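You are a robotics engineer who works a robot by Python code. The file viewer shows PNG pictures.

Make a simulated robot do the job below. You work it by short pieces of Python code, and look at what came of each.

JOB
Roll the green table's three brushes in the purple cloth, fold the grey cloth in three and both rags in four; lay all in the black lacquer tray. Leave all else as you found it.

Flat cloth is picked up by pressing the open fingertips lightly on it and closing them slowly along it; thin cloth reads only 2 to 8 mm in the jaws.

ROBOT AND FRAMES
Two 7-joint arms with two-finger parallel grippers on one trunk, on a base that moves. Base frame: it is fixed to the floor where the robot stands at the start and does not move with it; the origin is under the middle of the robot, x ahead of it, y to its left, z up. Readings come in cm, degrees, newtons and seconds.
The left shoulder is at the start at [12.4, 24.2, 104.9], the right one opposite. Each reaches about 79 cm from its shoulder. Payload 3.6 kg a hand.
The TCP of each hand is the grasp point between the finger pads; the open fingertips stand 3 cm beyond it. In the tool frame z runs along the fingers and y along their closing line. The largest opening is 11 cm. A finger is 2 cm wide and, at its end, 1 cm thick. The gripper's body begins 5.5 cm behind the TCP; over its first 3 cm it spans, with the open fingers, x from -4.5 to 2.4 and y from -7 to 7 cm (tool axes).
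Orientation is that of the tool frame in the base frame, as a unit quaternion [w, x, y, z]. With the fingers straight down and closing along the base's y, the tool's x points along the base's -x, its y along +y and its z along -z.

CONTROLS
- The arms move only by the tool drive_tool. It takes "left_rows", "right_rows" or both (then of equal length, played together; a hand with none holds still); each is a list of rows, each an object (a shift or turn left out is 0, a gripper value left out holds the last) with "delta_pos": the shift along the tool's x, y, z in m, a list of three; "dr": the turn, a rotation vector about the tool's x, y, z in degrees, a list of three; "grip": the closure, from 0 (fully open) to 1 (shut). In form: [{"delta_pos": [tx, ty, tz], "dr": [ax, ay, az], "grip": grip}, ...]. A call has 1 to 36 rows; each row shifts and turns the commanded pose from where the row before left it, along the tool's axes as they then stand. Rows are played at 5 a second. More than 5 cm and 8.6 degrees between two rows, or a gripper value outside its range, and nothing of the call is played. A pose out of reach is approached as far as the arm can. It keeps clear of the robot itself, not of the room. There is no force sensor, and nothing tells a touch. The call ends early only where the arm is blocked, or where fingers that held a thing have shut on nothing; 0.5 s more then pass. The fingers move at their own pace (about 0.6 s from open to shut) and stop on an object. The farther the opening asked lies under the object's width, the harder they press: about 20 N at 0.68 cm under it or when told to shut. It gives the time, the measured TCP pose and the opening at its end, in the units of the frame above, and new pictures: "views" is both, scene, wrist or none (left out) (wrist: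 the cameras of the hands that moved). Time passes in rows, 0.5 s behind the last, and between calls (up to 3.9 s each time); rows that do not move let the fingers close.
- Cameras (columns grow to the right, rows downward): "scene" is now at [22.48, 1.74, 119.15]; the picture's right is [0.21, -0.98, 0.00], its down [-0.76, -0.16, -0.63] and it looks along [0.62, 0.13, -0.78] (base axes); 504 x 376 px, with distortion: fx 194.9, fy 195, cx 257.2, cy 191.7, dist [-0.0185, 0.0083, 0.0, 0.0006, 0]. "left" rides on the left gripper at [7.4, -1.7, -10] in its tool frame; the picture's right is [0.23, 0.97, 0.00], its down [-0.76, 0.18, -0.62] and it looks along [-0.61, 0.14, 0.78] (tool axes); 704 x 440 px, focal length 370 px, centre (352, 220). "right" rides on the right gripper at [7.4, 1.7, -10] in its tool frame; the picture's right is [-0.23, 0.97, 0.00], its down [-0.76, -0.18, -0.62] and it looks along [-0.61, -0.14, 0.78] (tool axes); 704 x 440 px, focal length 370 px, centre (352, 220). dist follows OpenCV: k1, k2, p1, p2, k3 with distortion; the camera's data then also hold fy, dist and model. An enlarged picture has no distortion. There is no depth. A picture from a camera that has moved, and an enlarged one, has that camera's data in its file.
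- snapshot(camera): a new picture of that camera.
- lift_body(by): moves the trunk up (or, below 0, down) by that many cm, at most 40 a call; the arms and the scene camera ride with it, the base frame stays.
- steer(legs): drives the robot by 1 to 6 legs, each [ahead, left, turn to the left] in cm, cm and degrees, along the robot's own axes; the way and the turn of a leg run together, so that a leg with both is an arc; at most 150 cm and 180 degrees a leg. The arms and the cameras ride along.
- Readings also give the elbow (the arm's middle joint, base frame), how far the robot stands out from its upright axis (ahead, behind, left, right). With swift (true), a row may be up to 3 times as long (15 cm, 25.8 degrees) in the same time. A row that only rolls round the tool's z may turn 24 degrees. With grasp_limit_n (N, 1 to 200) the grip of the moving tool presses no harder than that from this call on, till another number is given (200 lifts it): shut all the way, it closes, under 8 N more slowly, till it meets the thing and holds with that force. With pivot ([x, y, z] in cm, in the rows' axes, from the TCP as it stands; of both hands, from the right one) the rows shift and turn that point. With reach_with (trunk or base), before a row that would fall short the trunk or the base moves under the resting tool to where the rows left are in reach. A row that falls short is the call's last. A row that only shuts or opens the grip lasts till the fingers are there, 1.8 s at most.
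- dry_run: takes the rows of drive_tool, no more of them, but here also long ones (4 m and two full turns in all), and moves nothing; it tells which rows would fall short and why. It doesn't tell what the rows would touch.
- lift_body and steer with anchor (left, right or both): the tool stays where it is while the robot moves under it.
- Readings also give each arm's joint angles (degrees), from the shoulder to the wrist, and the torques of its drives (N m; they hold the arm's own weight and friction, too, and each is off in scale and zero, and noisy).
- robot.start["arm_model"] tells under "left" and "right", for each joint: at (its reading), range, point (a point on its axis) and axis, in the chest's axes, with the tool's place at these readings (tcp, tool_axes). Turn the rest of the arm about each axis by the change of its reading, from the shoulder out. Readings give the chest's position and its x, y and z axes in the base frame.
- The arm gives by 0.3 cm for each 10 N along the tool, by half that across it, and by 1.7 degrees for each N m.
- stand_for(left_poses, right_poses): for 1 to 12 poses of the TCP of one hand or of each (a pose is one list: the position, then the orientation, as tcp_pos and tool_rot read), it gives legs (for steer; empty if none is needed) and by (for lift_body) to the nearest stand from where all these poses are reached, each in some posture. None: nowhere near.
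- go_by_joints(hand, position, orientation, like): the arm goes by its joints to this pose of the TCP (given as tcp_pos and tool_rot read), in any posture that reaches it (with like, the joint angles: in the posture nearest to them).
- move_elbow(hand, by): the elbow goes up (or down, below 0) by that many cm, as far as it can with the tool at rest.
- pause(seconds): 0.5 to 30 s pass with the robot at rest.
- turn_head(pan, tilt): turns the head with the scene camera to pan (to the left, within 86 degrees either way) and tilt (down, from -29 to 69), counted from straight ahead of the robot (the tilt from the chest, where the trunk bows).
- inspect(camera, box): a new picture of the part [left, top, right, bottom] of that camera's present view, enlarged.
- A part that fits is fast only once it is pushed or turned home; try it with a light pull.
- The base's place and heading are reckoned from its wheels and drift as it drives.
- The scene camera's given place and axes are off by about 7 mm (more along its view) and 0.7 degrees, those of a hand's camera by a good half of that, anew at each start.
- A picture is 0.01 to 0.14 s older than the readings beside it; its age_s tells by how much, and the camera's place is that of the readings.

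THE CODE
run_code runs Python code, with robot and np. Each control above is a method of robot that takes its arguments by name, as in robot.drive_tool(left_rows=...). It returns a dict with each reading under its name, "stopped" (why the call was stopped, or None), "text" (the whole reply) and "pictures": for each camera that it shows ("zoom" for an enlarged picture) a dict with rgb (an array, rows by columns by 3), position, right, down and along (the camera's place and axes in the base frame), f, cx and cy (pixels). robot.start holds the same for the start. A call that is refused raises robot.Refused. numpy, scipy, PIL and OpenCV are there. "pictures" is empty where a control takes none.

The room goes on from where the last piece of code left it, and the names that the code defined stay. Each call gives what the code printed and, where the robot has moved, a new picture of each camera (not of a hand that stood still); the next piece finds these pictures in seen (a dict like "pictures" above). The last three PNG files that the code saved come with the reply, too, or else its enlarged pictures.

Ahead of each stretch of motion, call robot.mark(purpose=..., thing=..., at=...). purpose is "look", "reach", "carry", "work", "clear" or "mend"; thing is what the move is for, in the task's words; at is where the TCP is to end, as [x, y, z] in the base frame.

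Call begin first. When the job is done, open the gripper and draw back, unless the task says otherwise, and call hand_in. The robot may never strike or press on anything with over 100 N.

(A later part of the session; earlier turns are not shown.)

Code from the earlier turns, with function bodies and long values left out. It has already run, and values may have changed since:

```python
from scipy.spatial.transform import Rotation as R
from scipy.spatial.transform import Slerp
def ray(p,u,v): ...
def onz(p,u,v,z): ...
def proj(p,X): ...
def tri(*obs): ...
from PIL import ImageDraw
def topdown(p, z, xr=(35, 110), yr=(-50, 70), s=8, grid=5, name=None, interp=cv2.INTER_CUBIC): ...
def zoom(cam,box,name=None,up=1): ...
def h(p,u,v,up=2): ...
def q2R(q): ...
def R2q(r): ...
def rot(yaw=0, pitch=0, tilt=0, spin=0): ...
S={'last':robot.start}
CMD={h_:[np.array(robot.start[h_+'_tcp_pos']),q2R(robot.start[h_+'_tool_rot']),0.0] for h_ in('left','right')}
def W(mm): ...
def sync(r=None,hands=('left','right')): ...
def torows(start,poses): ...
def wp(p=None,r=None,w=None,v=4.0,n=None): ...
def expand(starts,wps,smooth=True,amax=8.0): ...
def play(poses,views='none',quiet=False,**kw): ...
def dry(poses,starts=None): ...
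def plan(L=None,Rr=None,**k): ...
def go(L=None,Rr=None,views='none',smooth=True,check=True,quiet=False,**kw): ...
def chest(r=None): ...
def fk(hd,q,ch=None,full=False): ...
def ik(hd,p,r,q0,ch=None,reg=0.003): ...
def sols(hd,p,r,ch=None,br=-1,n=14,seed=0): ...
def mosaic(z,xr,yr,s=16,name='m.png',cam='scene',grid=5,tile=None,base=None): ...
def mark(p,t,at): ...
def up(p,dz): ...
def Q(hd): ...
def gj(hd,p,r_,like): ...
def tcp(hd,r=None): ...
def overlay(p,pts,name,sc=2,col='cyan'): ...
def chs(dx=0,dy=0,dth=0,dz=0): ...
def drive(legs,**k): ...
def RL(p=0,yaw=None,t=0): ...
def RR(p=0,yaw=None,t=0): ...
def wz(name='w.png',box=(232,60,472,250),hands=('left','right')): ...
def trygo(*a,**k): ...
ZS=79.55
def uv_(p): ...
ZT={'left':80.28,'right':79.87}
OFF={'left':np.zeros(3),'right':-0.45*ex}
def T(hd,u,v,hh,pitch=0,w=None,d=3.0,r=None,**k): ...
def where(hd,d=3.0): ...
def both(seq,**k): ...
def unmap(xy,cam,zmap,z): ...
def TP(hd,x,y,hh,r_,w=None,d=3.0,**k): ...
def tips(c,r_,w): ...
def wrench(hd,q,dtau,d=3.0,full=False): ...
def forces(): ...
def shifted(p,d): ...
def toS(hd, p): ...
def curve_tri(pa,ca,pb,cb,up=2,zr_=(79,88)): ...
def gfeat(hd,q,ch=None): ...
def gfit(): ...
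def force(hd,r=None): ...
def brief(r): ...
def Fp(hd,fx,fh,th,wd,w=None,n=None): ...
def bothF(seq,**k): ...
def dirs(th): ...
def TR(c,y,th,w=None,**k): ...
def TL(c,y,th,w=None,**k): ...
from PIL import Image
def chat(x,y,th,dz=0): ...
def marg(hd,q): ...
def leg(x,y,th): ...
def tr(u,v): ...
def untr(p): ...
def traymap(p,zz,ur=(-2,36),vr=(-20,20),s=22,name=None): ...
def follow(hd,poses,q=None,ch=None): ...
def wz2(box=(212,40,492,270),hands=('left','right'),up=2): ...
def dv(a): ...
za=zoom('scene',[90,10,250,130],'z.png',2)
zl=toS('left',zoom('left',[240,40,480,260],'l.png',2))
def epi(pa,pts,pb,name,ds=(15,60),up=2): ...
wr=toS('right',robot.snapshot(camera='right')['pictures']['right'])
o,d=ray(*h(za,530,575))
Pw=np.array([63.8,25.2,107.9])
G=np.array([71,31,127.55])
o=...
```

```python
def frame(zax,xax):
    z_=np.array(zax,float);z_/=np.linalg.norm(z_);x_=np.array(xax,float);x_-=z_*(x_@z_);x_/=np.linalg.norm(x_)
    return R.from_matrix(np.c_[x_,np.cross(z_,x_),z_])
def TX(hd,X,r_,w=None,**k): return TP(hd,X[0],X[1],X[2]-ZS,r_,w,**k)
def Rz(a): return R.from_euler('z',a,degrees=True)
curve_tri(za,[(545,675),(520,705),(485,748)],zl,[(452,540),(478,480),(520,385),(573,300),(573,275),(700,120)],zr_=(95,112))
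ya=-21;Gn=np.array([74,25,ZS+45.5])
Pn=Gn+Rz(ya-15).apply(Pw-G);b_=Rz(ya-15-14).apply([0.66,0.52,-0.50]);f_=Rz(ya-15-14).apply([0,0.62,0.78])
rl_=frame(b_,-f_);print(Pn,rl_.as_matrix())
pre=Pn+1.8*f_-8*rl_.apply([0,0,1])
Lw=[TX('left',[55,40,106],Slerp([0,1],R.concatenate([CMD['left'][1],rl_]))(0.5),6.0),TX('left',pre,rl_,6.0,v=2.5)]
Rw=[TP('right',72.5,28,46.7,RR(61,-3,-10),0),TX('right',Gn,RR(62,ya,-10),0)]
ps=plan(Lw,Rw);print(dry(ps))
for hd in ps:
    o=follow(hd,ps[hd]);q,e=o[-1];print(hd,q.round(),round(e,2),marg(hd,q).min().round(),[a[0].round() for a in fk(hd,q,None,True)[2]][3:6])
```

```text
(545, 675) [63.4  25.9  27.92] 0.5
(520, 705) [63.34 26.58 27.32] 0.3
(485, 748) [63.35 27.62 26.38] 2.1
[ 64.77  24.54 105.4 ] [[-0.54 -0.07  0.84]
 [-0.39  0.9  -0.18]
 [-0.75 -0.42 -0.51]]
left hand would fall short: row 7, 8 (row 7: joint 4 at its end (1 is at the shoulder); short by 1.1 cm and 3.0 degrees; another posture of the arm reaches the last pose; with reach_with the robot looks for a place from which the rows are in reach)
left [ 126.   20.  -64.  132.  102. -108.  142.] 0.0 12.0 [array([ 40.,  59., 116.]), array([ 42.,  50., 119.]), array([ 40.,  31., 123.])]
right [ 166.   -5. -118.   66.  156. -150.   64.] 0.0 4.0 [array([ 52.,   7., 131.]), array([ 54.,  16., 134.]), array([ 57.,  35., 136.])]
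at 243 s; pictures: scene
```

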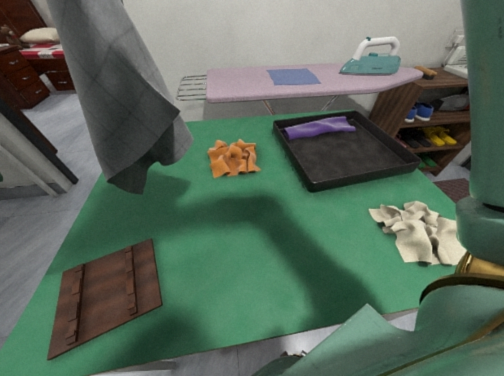

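```python
Gn=np.array([75,26,ZS+45.5]);Pn=Gn+Rz(ya-15).apply(Pw-G)
b_=np.r_[dv(-20)*np.cos(np.radians(17)),-np.sin(np.radians(17))];f_=Rz(ya-15).apply([0,0.5,0.86])
rl_=frame(b_,-f_);print(Pn,rl_.as_matrix())
pre=Pn+1.8*Rz(ya-15).apply([0,0.68,0.73])-6.5*rl_.apply([0,0,1])
Lw=[TX('left',[57,39,105],Slerp([0,1],R.concatenate([CMD['left'][1],rl_]))(0.5),6.0),TX('left',pre,rl_,6.0,v=2.5)]
Rw=[TP('right',73.5,28.5,46.7,RR(61,-3,-10),0),TX('right',Gn,RR(62,ya,-10),0)]
ps=plan(Lw,Rw);print(dry(ps))
for hd in ps:
    o=follow(hd,ps[hd]);q,e=o[-1];print(hd,q.round(),round(e,2),marg(hd,q).min().round(),[a[0].round() for a in fk(hd,q,None,True)[2]][3:6])
```

```text
[ 65.77  25.54 105.4 ] [[-0.41  0.17  0.9 ]
 [-0.37  0.87 -0.33]
 [-0.84 -0.47 -0.29]]
left hand would fall short: row 7, 8, 9, 10 (row 7: joint 4 at its end (1 is at the shoulder); short by 0.5 cm and 1.0 degrees; another posture of the arm reaches the last pose; with reach_with the robot looks for a place from which the rows are in reach)
left [  94.   21.  -50.  142.   77. -107.  120.] 0.0 2.0 [array([ 41.,  60., 100.]), array([ 43.,  53., 106.]), array([ 41.,  36., 116.])]
right [ 164.   -6. -117.   61.  154. -151.   63.] 0.0 6.0 [array([ 53.,   9., 130.]), array([ 55.,  17., 133.]), array([ 58.,  36., 136.])]
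at 243 s; pictures: scene
```

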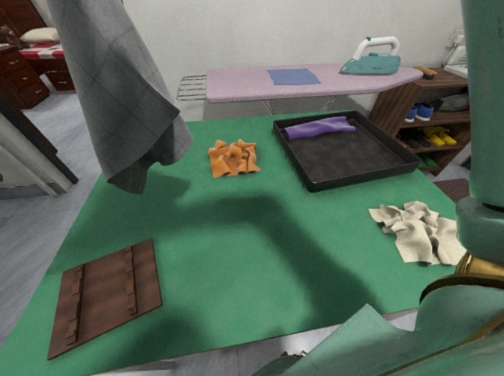

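```python
def build(gx,gy,hh,ya,pit):
    Gn=np.array([gx,gy,ZS+hh]);Pn=Gn+Rz(ya-15).apply(Pw-G)
    pre=Pn+1.8*Rz(ya-15).apply([0,0.68,0.73])-6.5*rl_.apply([0,0,1])
    Lw=[TX('left',(np.array([57,49,101.5])+pre)/2+[-1,0,0],Slerp([0,1],R.concatenate([CMD['left'][1],rl_]))(0.5),6.0),TX('left',pre,rl_,6.0,v=2.5)]
    Rw=[TX('right',(G+Gn)/2,RR((60+pit)/2,(15+ya)/2,-10),0),TX('right',Gn,RR(pit,ya,-10),0)]
    return Lw,Rw,Gn,Pn
for a in [(79,22,46,-21,62),(81,22,47,-21,64),(83,21,47,-21,66),(80,25,46,-21,66)]:
    Lw,Rw,Gn,Pn=build(*a);ps=plan(Lw,Rw);print(a,dry(ps)[:140])
    for hd in ps:
        o=follow(hd,ps[hd]);q,e=o[-1];print('  ',hd,q.round(),round(e,2),marg(hd,q).min().round(),[a[0].round() for a in fk(hd,q,None,True)[2]][5])
```

```text
(79, 22, 46, -21, 62) every row is in reach
   left [  94.   11.  -53.  132.   70. -107.  117.] 0.0 12.0 [ 45.  32. 116.]
   right [ 161.    2. -114.   66.  146. -151.   61.] 0.0 9.0 [ 62.  32. 136.]
(81, 22, 47, -21, 64) every row is in reach
   left [  95.   10.  -53.  127.   69. -104.  113.] 0.0 17.0 [ 47.  32. 117.]
   right [ 158.    2. -111.   61.  139. -152.   58.] 0.0 12.0 [ 64.  33. 136.]
(83, 21, 47, -21, 66) every row is in reach
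   left [  94.    6.  -52.  123.   66. -102.  109.] 0.0 21.0 [ 49.  31. 117.]
   right [ 155.    5. -108.   62.  132. -152.   56.] 0.0 12.0 [ 65.  32. 136.]
(80, 25, 46, -21, 66) every row is in reach
   left [  93.   16.  -51.  131.   71. -101.  111.] 0.0 13.0 [ 46.  35. 116.]
   right [ 156.   -3. -112.   58.  139. -152.   59.] 0.0 12.0 [ 62.  36. 135.]
at 243 s; pictures: scene
```

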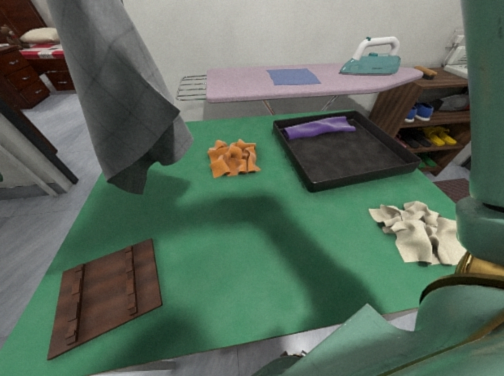

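```python
Lw,Rw,Gn,Pn=build(81,24,47,-21,64)
mark('reach','grey cloth',Lw[-1]['p'])
go(Lw,Rw)
za=zoom('scene',[90,0,270,170],'z.png',2)
zl=toS('left',zoom('left',[152,0,552,280],'l.png',2))
```

```text
t=246.2 stopped=None
 left: [63.91, 27.47, 111.57] err=[-0.04 -0.17 -0.15] tip_h=30.42 w=6.01 F=[ 0.6 -0.6  0.3] q=[ 98  16 -55 128  70 -97 113]
 right: [78.41, 25.26, 128.1] err=[ 0.15 -0.15 -0.07] tip_h=46.93 w=0.25 F=[-1.4 -2.2 -1. ] q=[ 156   -1 -111   56  136 -150   54]
at 249 s; pictures: scene, right, left, z.png, l.png
```

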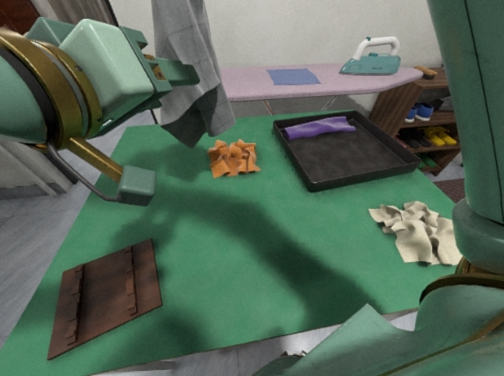

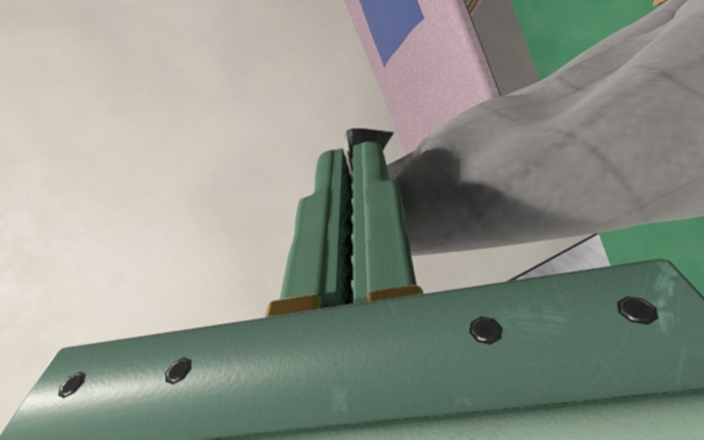

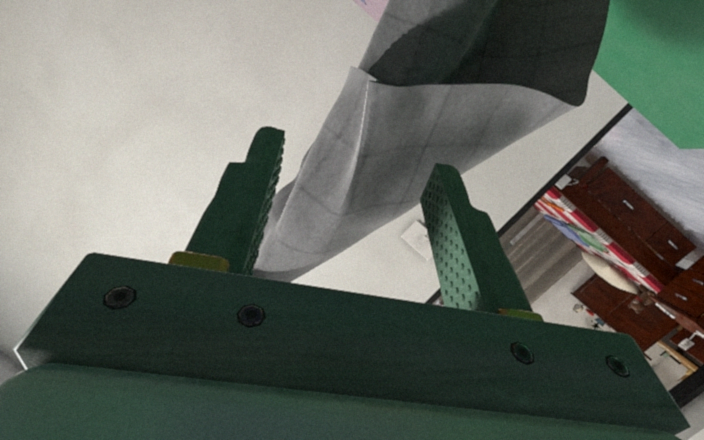

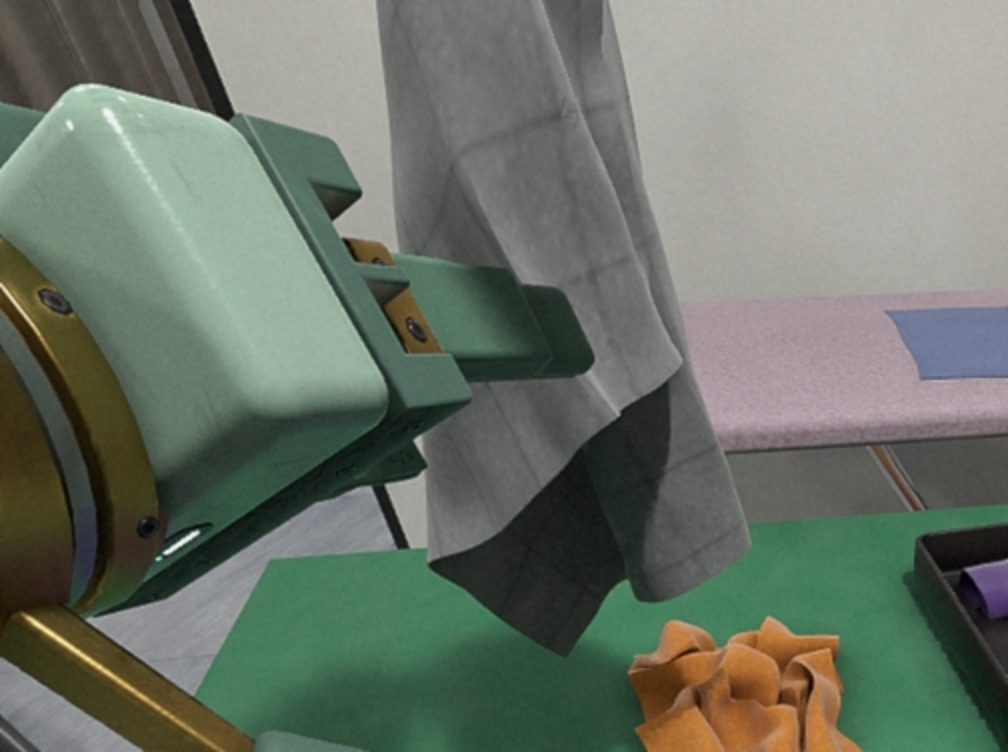

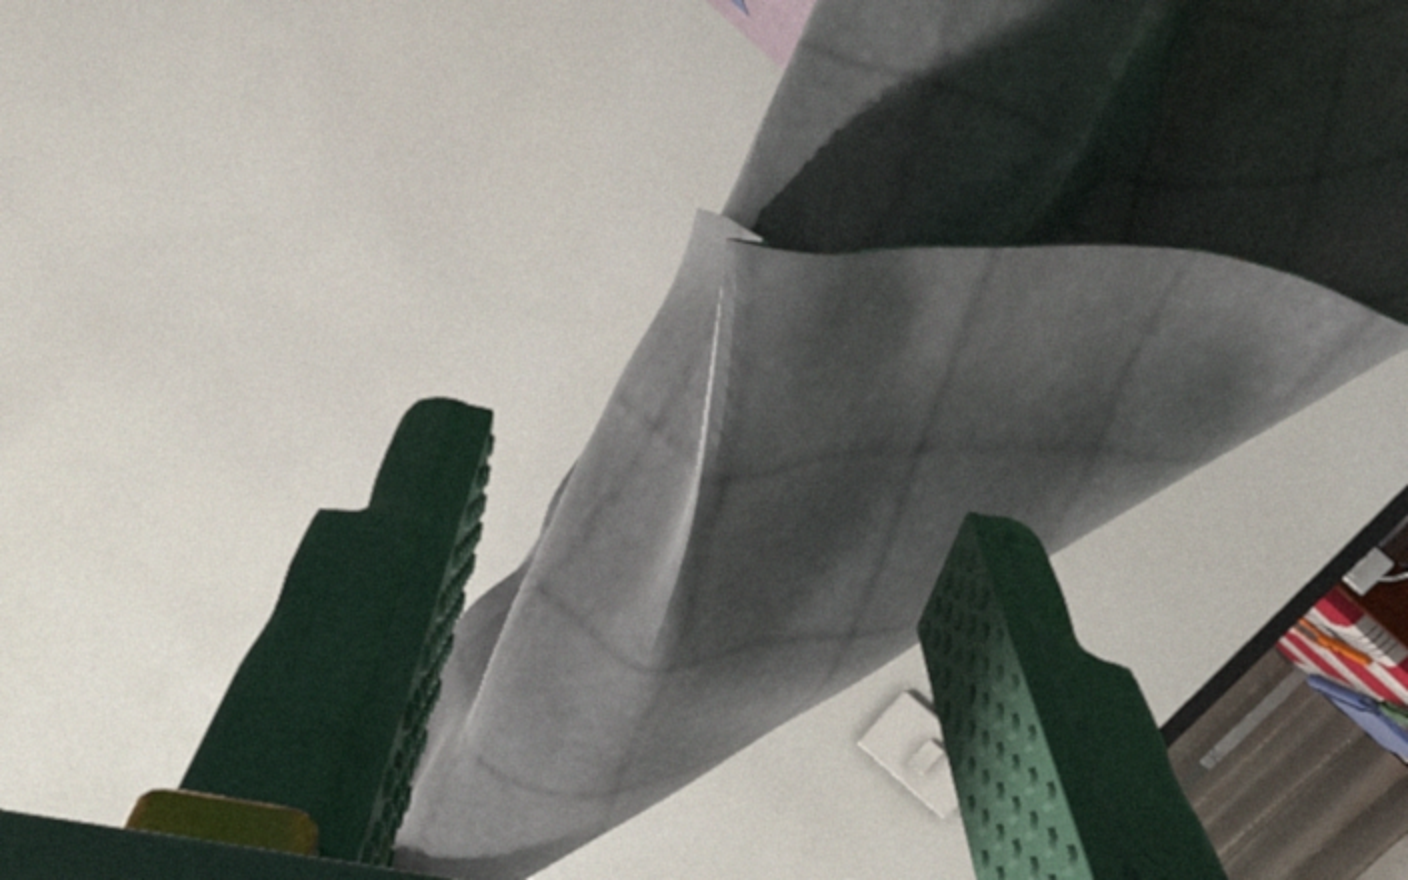

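```python
za2=zoom('scene',[180,40,240,110],'z.png',2)
zl2=toS('left',zoom('left',[290,40,450,170],'l.png',2))
print('NR',tri(h(za,681,358),h(zl,697,209)),'pleat',tri(h(za,621,416),h(zl,728,239)))
curve_tri(za,[(660,315),(640,262),(610,175),(580,105)],zl,[(697,209),(675,285),(620,375),(578,458),(535,550),(500,650),(470,735)],zr_=(100,125))
print(where('left'))
```

```text
NR (array([ 80.26,  21.44, 106.4 ]), [0.26, 0.26]) pleat (array([ 72.87,  23.34, 106.96]), [0.36, 0.36])
(660, 315) [80.99 21.98 28.11] 0.5
(640, 262) [80.68 22.45 30.12] 1.8
(610, 175) [80.39 23.05 33.01] 3.7
(580, 105) [79.52 23.58 35.15] 0.5
[67.9  22.97 30.42]
at 252 s; pictures: z.png, l.png
```

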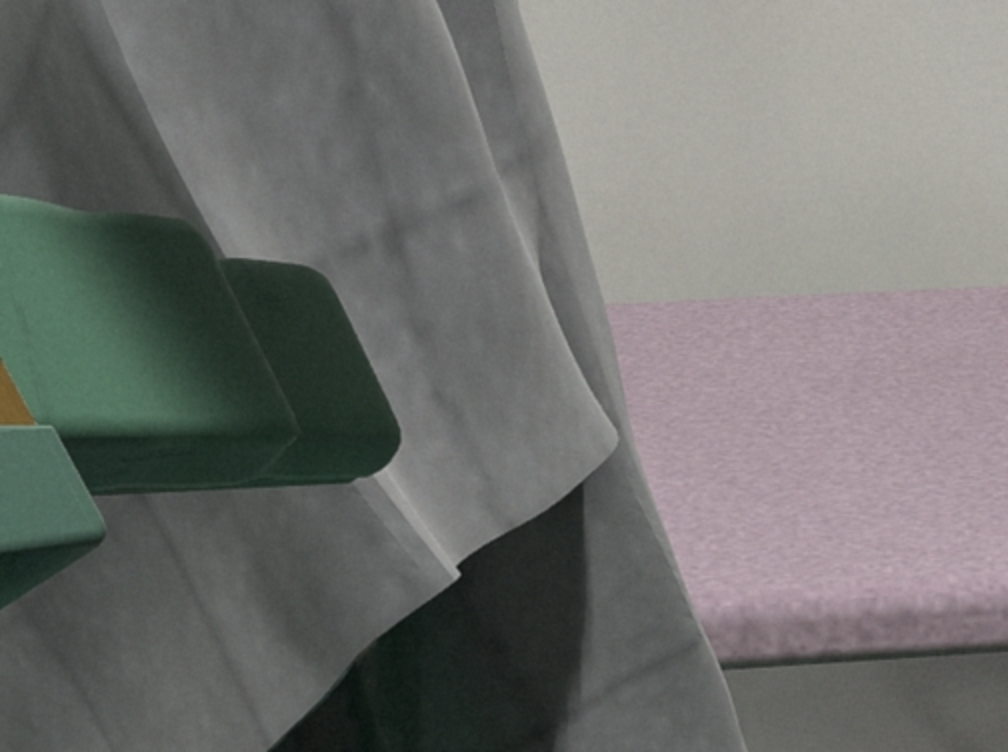

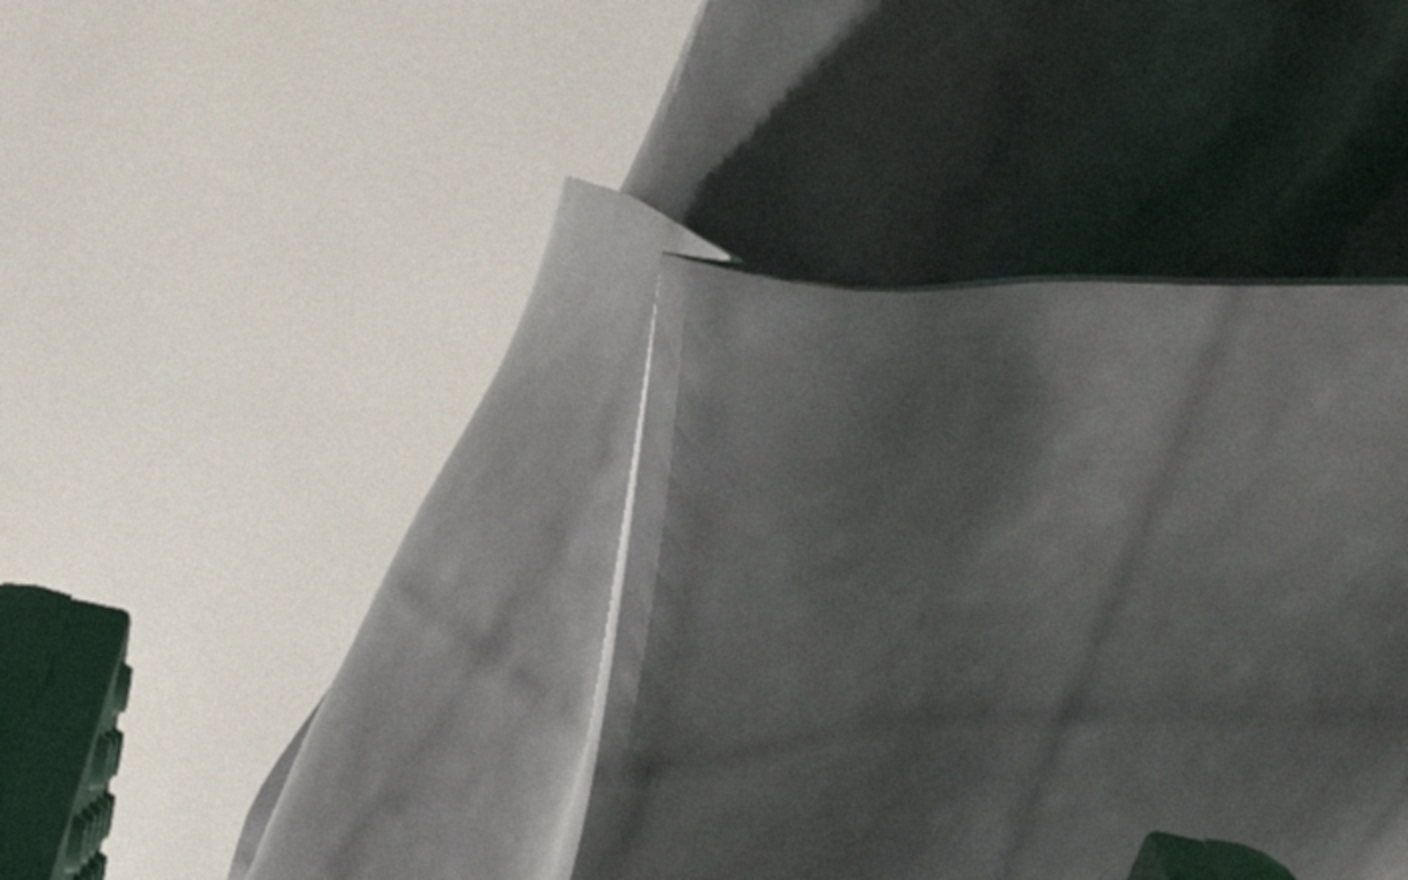

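```python
tip=np.array([72.87,23.34,106.96]);fd=np.array([0.40,0.55,0.73])
b_=np.r_[dv(-3)*np.cos(np.radians(22)),-np.sin(np.radians(22))]
rl2=frame(b_,-fd);print(rl2.as_matrix());bz=rl2.apply([0,0,1]);by=rl2.apply([0,1,0])
g0=tip+1.8*fd
Lw=[TX('left',g0-1.5*bz+0.5*by,rl2,5.5,v=2),TX('left',g0+2.3*bz+0.6*by,rl2,5.0,v=1.3)]
mark('reach','grey cloth',Lw[-1]['p'])
go(Lw,None)
zl=toS('left',zoom('left',[212,20,512,260],'l.png',2))
za=zoom('scene',[130,20,270,140],'z.png',2)
```

```text
[[-0.34 -0.17  0.93]
 [-0.56  0.83 -0.05]
 [-0.76 -0.53 -0.37]]
t=253.4 stopped=None
 left: [72.85, 24.65, 108.82] err=[ 0.01 -0.21 -0.13] tip_h=27.41 w=5.01 F=[ 0.  -0.6  0.3] q=[ 102    0  -64  106   62 -107  130]
 right: [78.38, 25.29, 128.1] err=[ 0.12 -0.12 -0.07] tip_h=46.94 w=0.25 F=[-1.1 -1.3 -0.7] q=[ 156   -2 -111   56  136 -150   54]
at 254 s; pictures: scene, left, l.png, z.png
```

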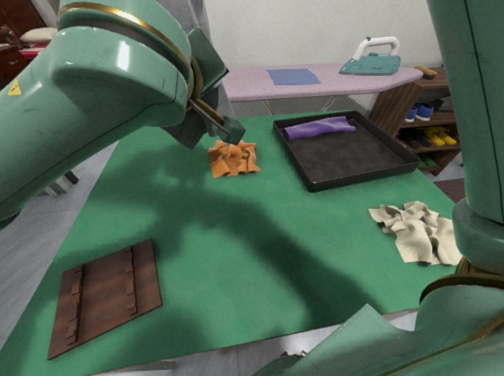

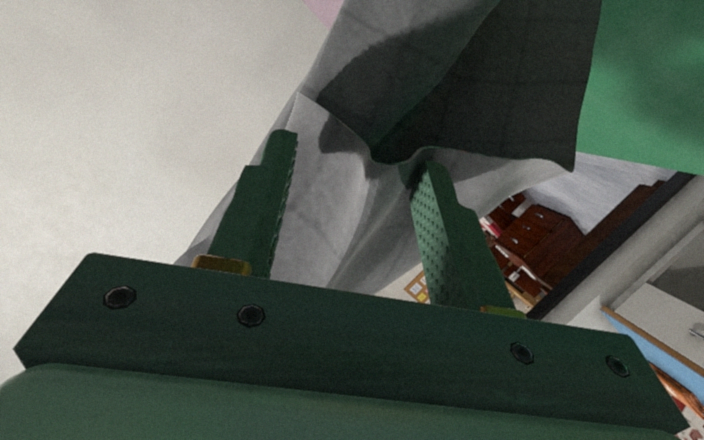

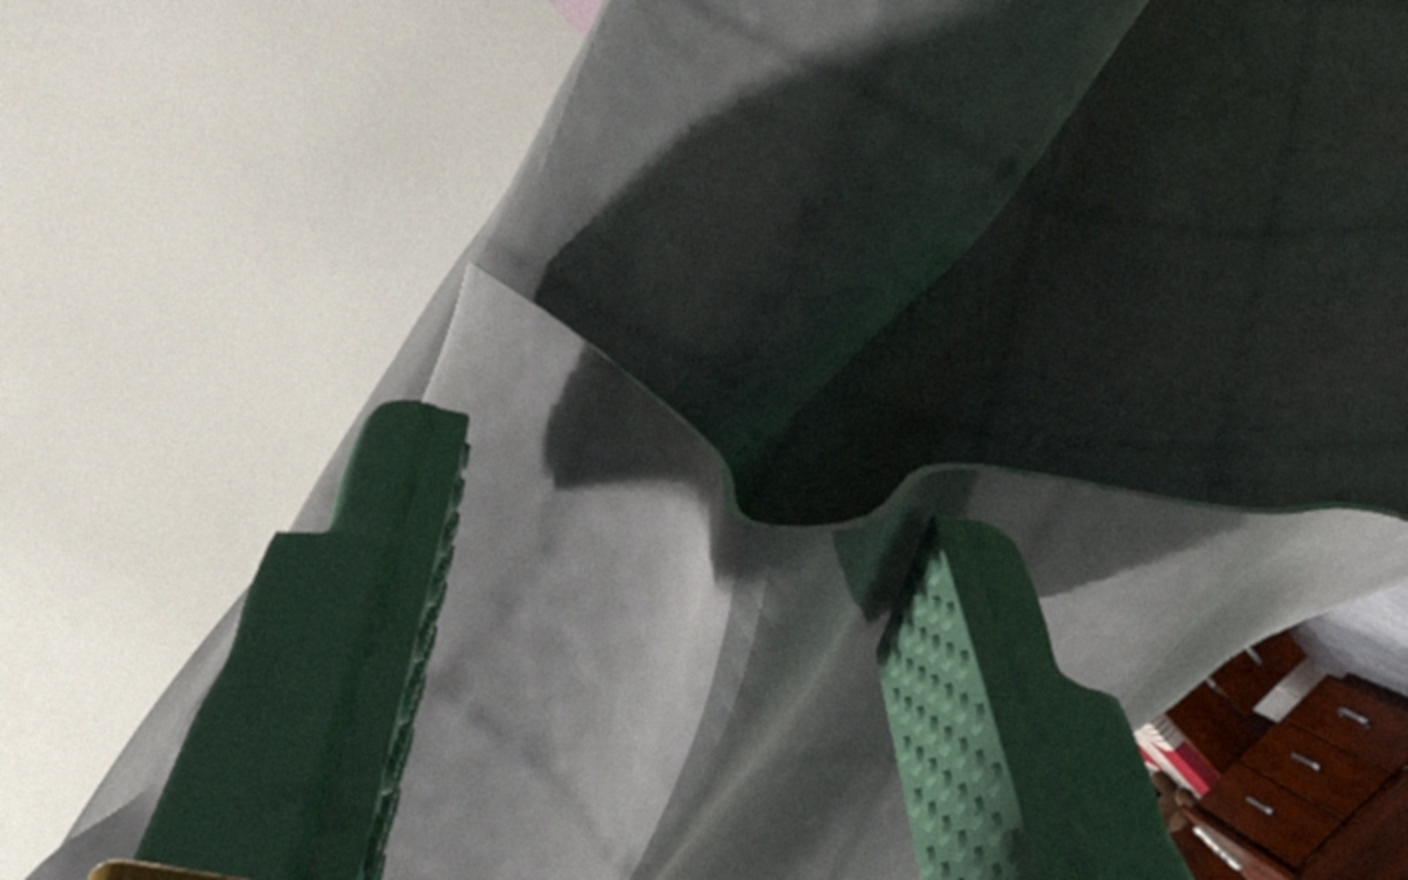

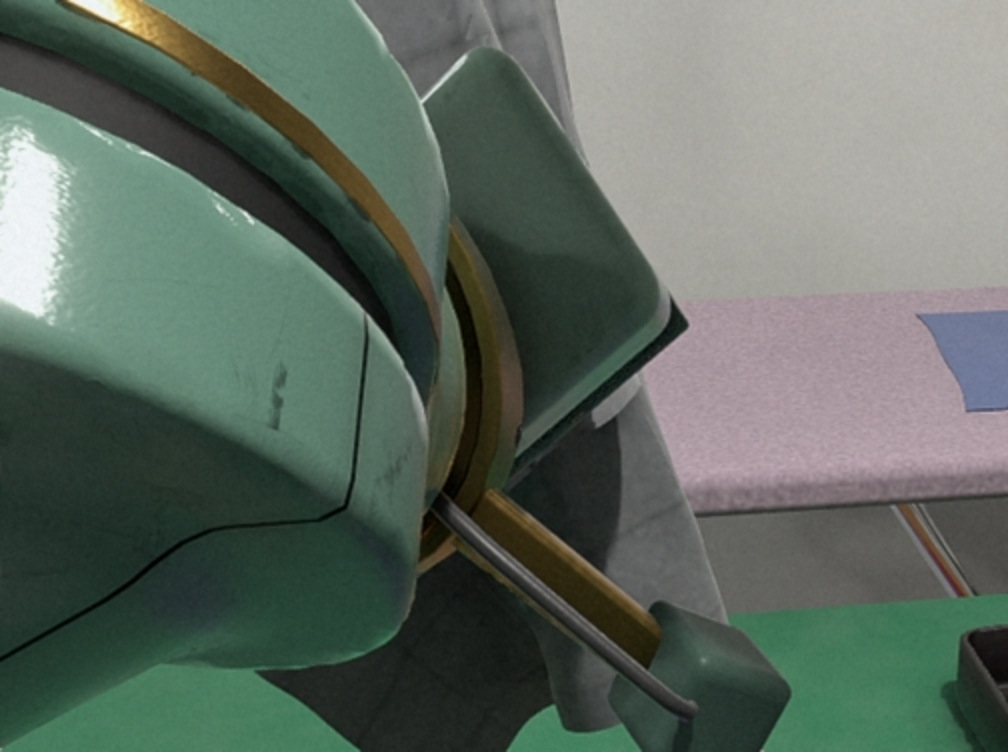

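```python
Lw=[TX('left',g0+3.1*bz+1.2*by+0.3*fd,rl2,3.2,n=2),TX('left',g0+3.5*bz+1.7*by+0.3*fd,rl2,0.0,n=4)]
mark('reach','grey cloth',Lw[-1]['p'])
trygo(Lw,None)
zl=toS('left',zoom('left',[212,20,512,260],'l.png',2))
```

```text
t=255.6 stopped=None
 left: [73.84, 25.75, 108.04] err=[-0.04 -0.13 -0.09] tip_h=26.63 w=0.29 F=[ 0.2 -0.1  0.3] q=[ 101    2  -65  105   60 -104  127]
 right: [78.39, 25.29, 128.09] err=[ 0.13 -0.12 -0.08] tip_h=46.92 w=0.25 F=[-0.5 -1.1 -0.9] q=[ 156   -2 -111   56  136 -150   54]
at 257 s; pictures: scene, left, l.png
```

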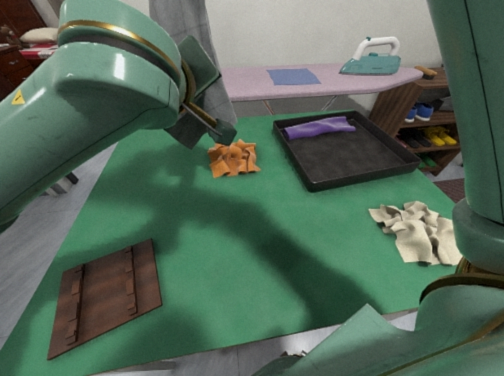

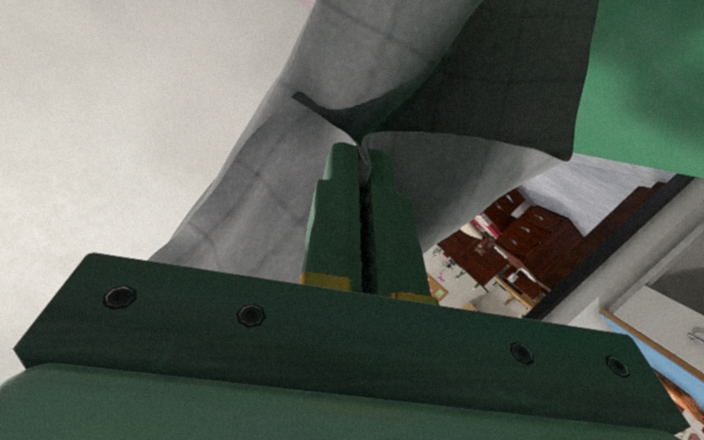

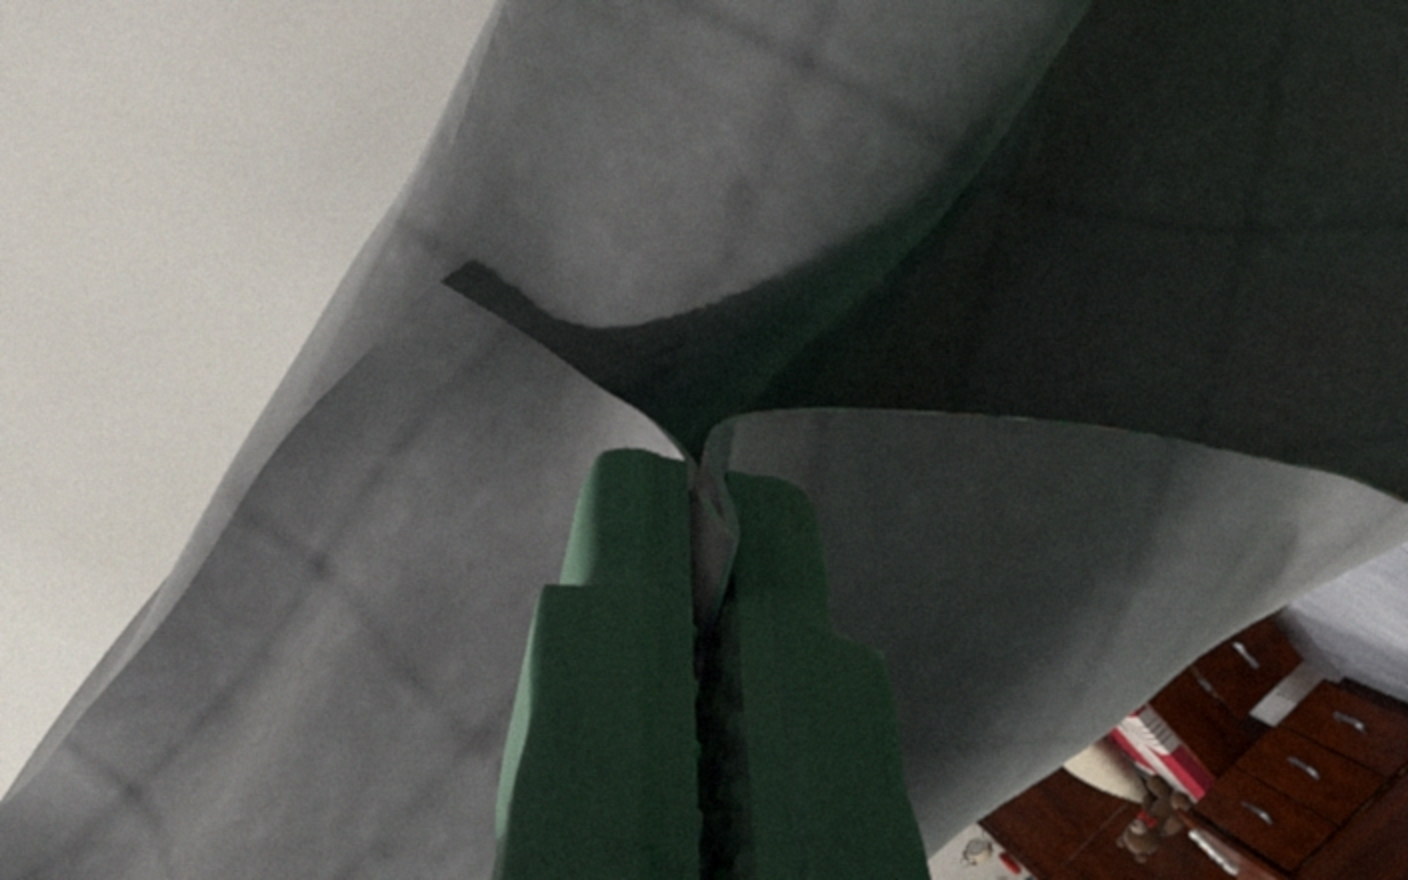

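```python
def tipS(hd,cmd=True):
    p_,m_=(CMD[hd][0],CMD[hd][1]) if cmd else tcp(hd)
    t=p_+m_.apply([0,0,3.0])-OFF[hd];t[2]+=ZS-ZT[hd];return t
def rs(a,b,t): return Slerp([0,1],R.concatenate([a,b]))(t)
sync()
a0,b0=tipS('right'),tipS('left');print(a0,b0,np.linalg.norm(a0-b0))
a1=np.array([65.5,21.5,ZS+39.5]);v1=np.r_[dv(115)*20.3,-5.5];v0=b0-a0
Lw=[];Rw=[];r0R,r0L=CMD['right'][1],CMD['left'][1]
for t in (0.25,0.5,0.75,1):
    v=v0*(1-t)+v1*t;v*=(np.linalg.norm(v0)*(1-t)+np.linalg.norm(v1)*t)/np.linalg.norm(v)
    a=a0+(a1-a0)*np.array([t,t,t**2.2])
    Rw.append(TX('right',a,rs(r0R,RR(45,25,-10),t),0,v=2.5));Lw.append(TX('left',a+v,rs(r0L,RL(40,25,-10),t),0,v=2.5));print((a-[0,0,ZS]).round(1),(a+v-[0,0,ZS]).round(1))
ps=plan(Lw,Rw);print(dry(ps)[:300],len(ps['left']))
for hd in ps:
    o=follow(hd,ps[hd]);q,e=o[-1];print('  ',hd,q.round(),round(e,2),min(marg(hd,q).min().round() for q,e in o),[a[0].round() for a in fk(hd,q,None,True)[2]][5])
```

```text
[ 81.14  23.89 126.47] [ 76.62  25.61 106.18] 20.859808338170886
[77.2 23.3 46.6] [71.  30.  27.8]
[73.3 22.7 45.3] [65.5 34.7 30. ]
[69.4 22.1 43. ] [60.9 38.2 32.6]
[65.5 21.5 39.5] [56.9 39.9 34. ]
every row is in reach 16
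   left [ 131.   30.  -59.  119.  139. -134.   45.] 0.0 25.0 [ 43.  37. 131.]
   right [ 159.   27.  -84.  110.  148. -135.   44.] 0.0 7.0 [ 50.  18. 135.]
at 257 s; pictures: scene
```

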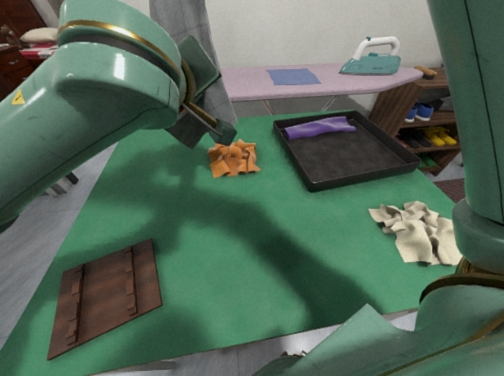

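```python
a1=np.array([70,23,ZS+39.5])
Lw=[];Rw=[]
for t in (0.25,0.5,0.75,1):
    v=v0*(1-t)+v1*t;v*=(np.linalg.norm(v0)*(1-t)+np.linalg.norm(v1)*t)/np.linalg.norm(v)
    a=a0+(a1-a0)*np.array([t,t,t**2.2])
    Rw.append(TX('right',a,rs(r0R,RR(45,25,-10),t),0,v=2.5));Lw.append(TX('left',a+v,rs(r0L,RL(40,25,-10),t),0,v=2.5))
mark('work','grey cloth',Lw[-1]['p'])
go(Lw,Rw)
Image.fromarray(robot.snapshot(camera='scene')['pictures']['scene']['rgb']).resize((1008,752),Image.LANCZOS).save('s.png')
```

```text
t=260.8 stopped=None
 left: [59.53, 41.11, 116.49] err=[ 0.05  0.04 -0.05] tip_h=33.94 w=0.29 F=[ 0.5  0.  -0.4] q=[ 128   28  -60  111  131 -132   35]
 right: [67.43, 22.61, 121.53] err=[-0.01  0.04  0.07] tip_h=39.56 w=0.25 F=[ 0.2 -1.  -0.6] q=[ 153   27  -84  104  141 -136   38]
at 262 s; pictures: scene, right, left, s.png
```

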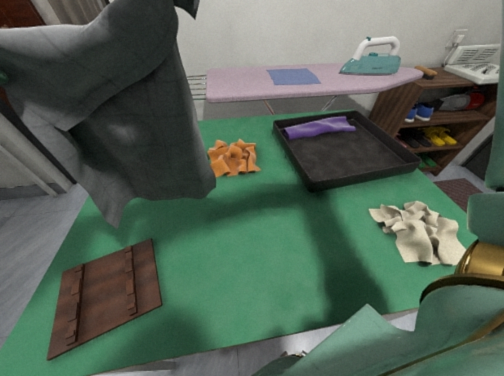

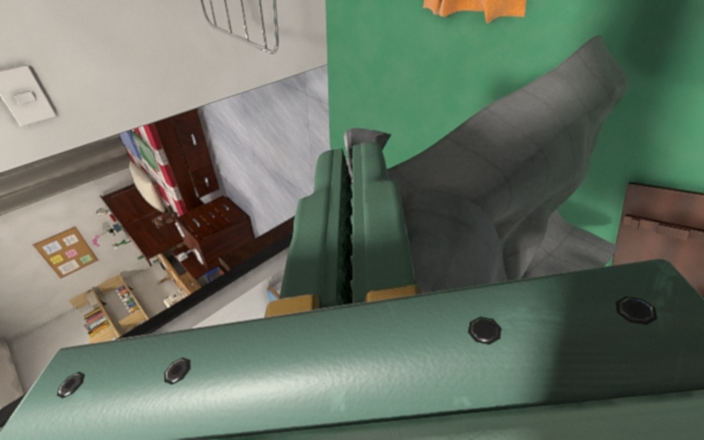

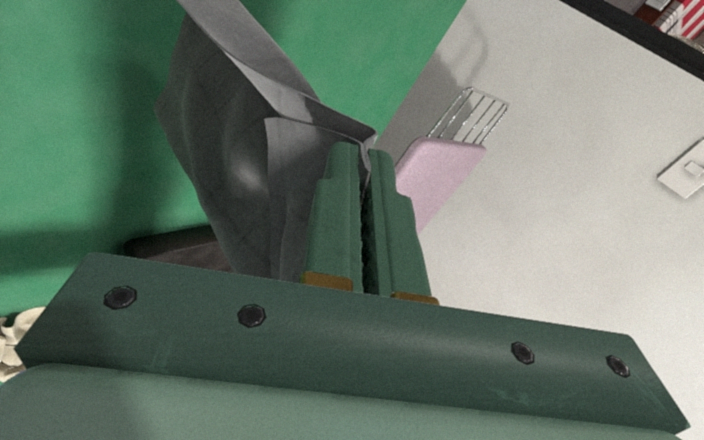

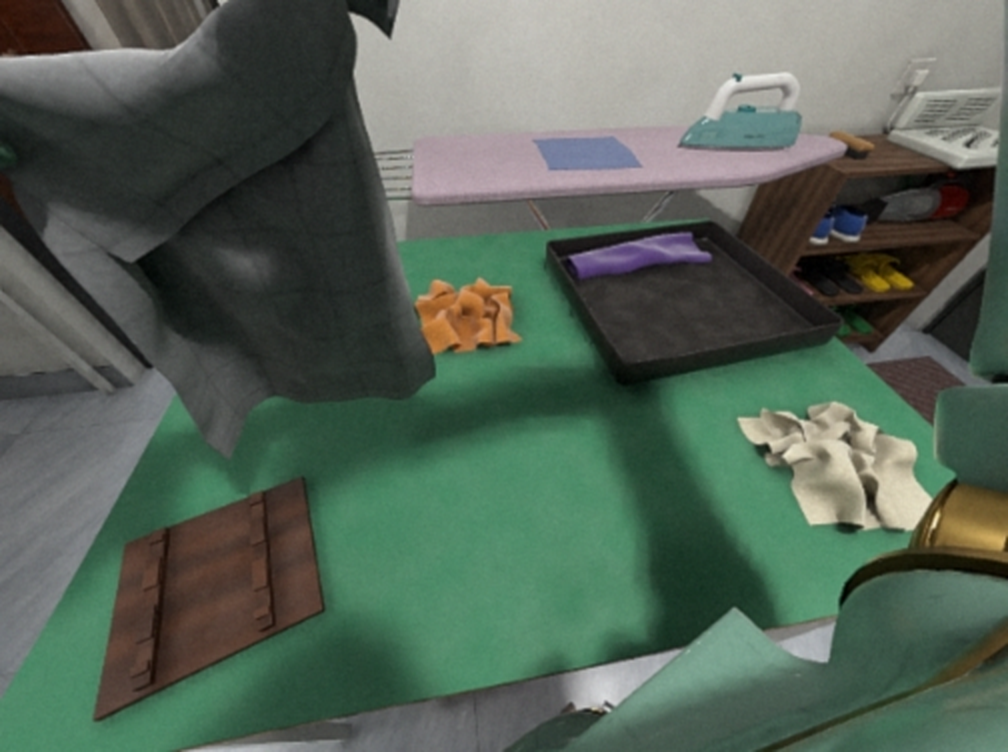

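```python
mark('carry','grey cloth',[55,7,121])
r=drive([leg(6.5,16,3)])
r=robot.turn_head(pan=0,tilt=42);S['last']=r
print(tipS('left')-[0,0,ZS],tipS('right')-[0,0,ZS])
Image.fromarray(r['pictures']['scene']['rgb']).resize((1008,752),Image.LANCZOS).save('s.png')
```

```text
None [6.94, 15.82, 2.1] [17.15, 16.35, 105.35]
t=264.7 stopped=None
 left: [56.74, 25.91, 116.51] err=[0. 0. 0.] tip_h=33.96 w=0.29 F=[ 0.2  0.6 -0.5] q=[ 128   28  -60  111  131 -132   35]
 right: [56.65, 5.81, 121.6] err=[0. 0. 0.] tip_h=39.63 w=0.25 F=[-0.8 -1.2 -0.2] q=[ 153   27  -84  104  142 -136   38]
[58.65 25.44 33.96] [59.19  5.35 39.63]
at 267 s; pictures: scene, right, left, s.png
```

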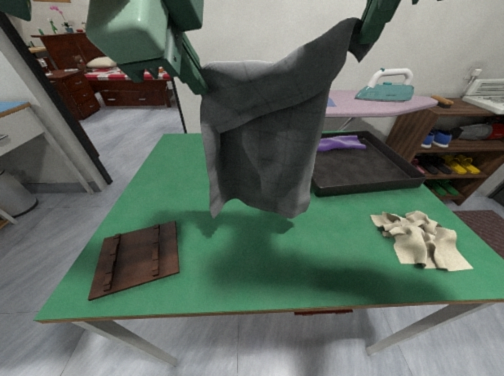

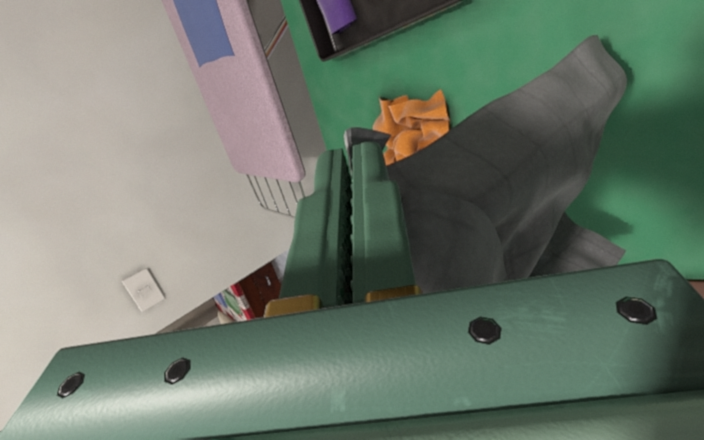

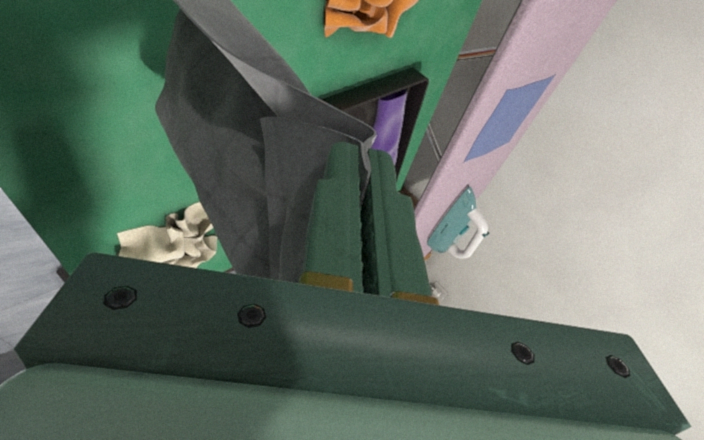

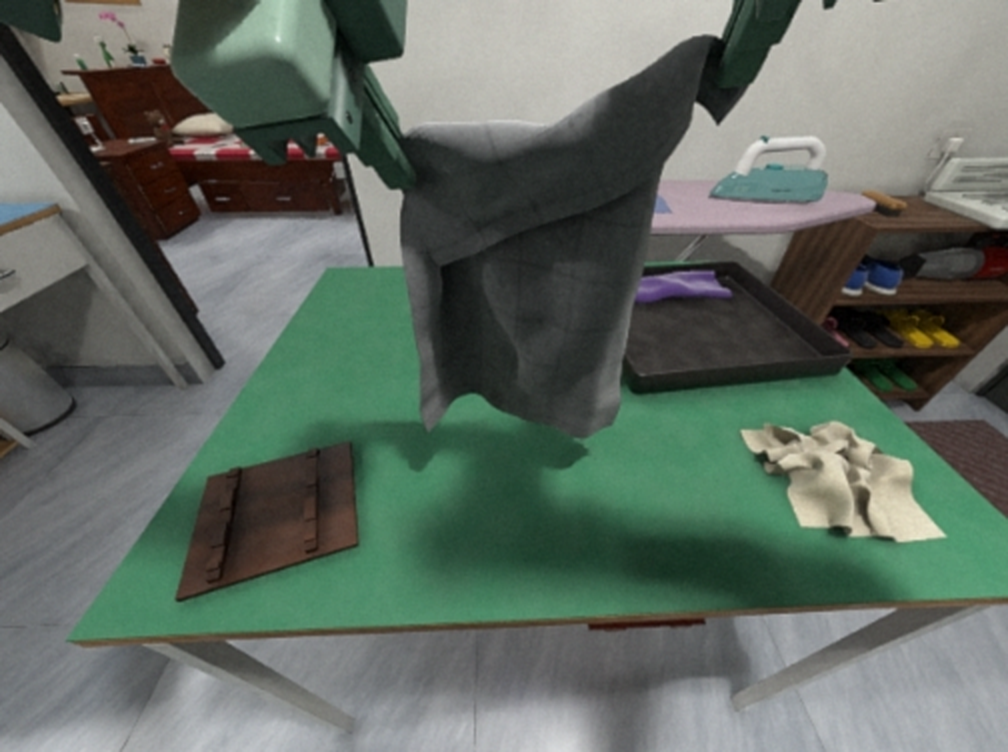

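```python
a=np.array([58.7,5.9,ZS+39.8]);b=np.array([57.9,28.0,ZS+34.3]);print(np.linalg.norm(a-b))
Lw=[TX('left',b,RL(35,3,-14),0,n=4)];Rw=[TX('right',a,RR(35,3,-5),0,n=4)]
mark('work','grey cloth',Lw[-1]['p'])
go(Lw,Rw)
za=zoom('scene',[120,5,420,229],'z.png',2)
zr=toS('right',zoom('right',[384,0,704,280],'r.png',2))
zl=toS('left',zoom('left',[100,0,420,280],'l.png',2))
```

```text
22.788154817799533
t=268.6 stopped=None
 left: [56.27, 28.65, 116.94] err=[ 0.08  0.01 -0.02] tip_h=34.28 w=0.29 F=[ 0.5 -0.6 -0.2] q=[ 127   33  -58  110  136 -130   32]
 right: [56.55, 6.1, 122.12] err=[0.02 0.05 0.  ] tip_h=39.81 w=0.25 F=[-0.9 -0.1  0.2] q=[ 151   27  -81   97  149 -135   31]
at 270 s; pictures: scene, right, left, z.png, r.png, l.png
```

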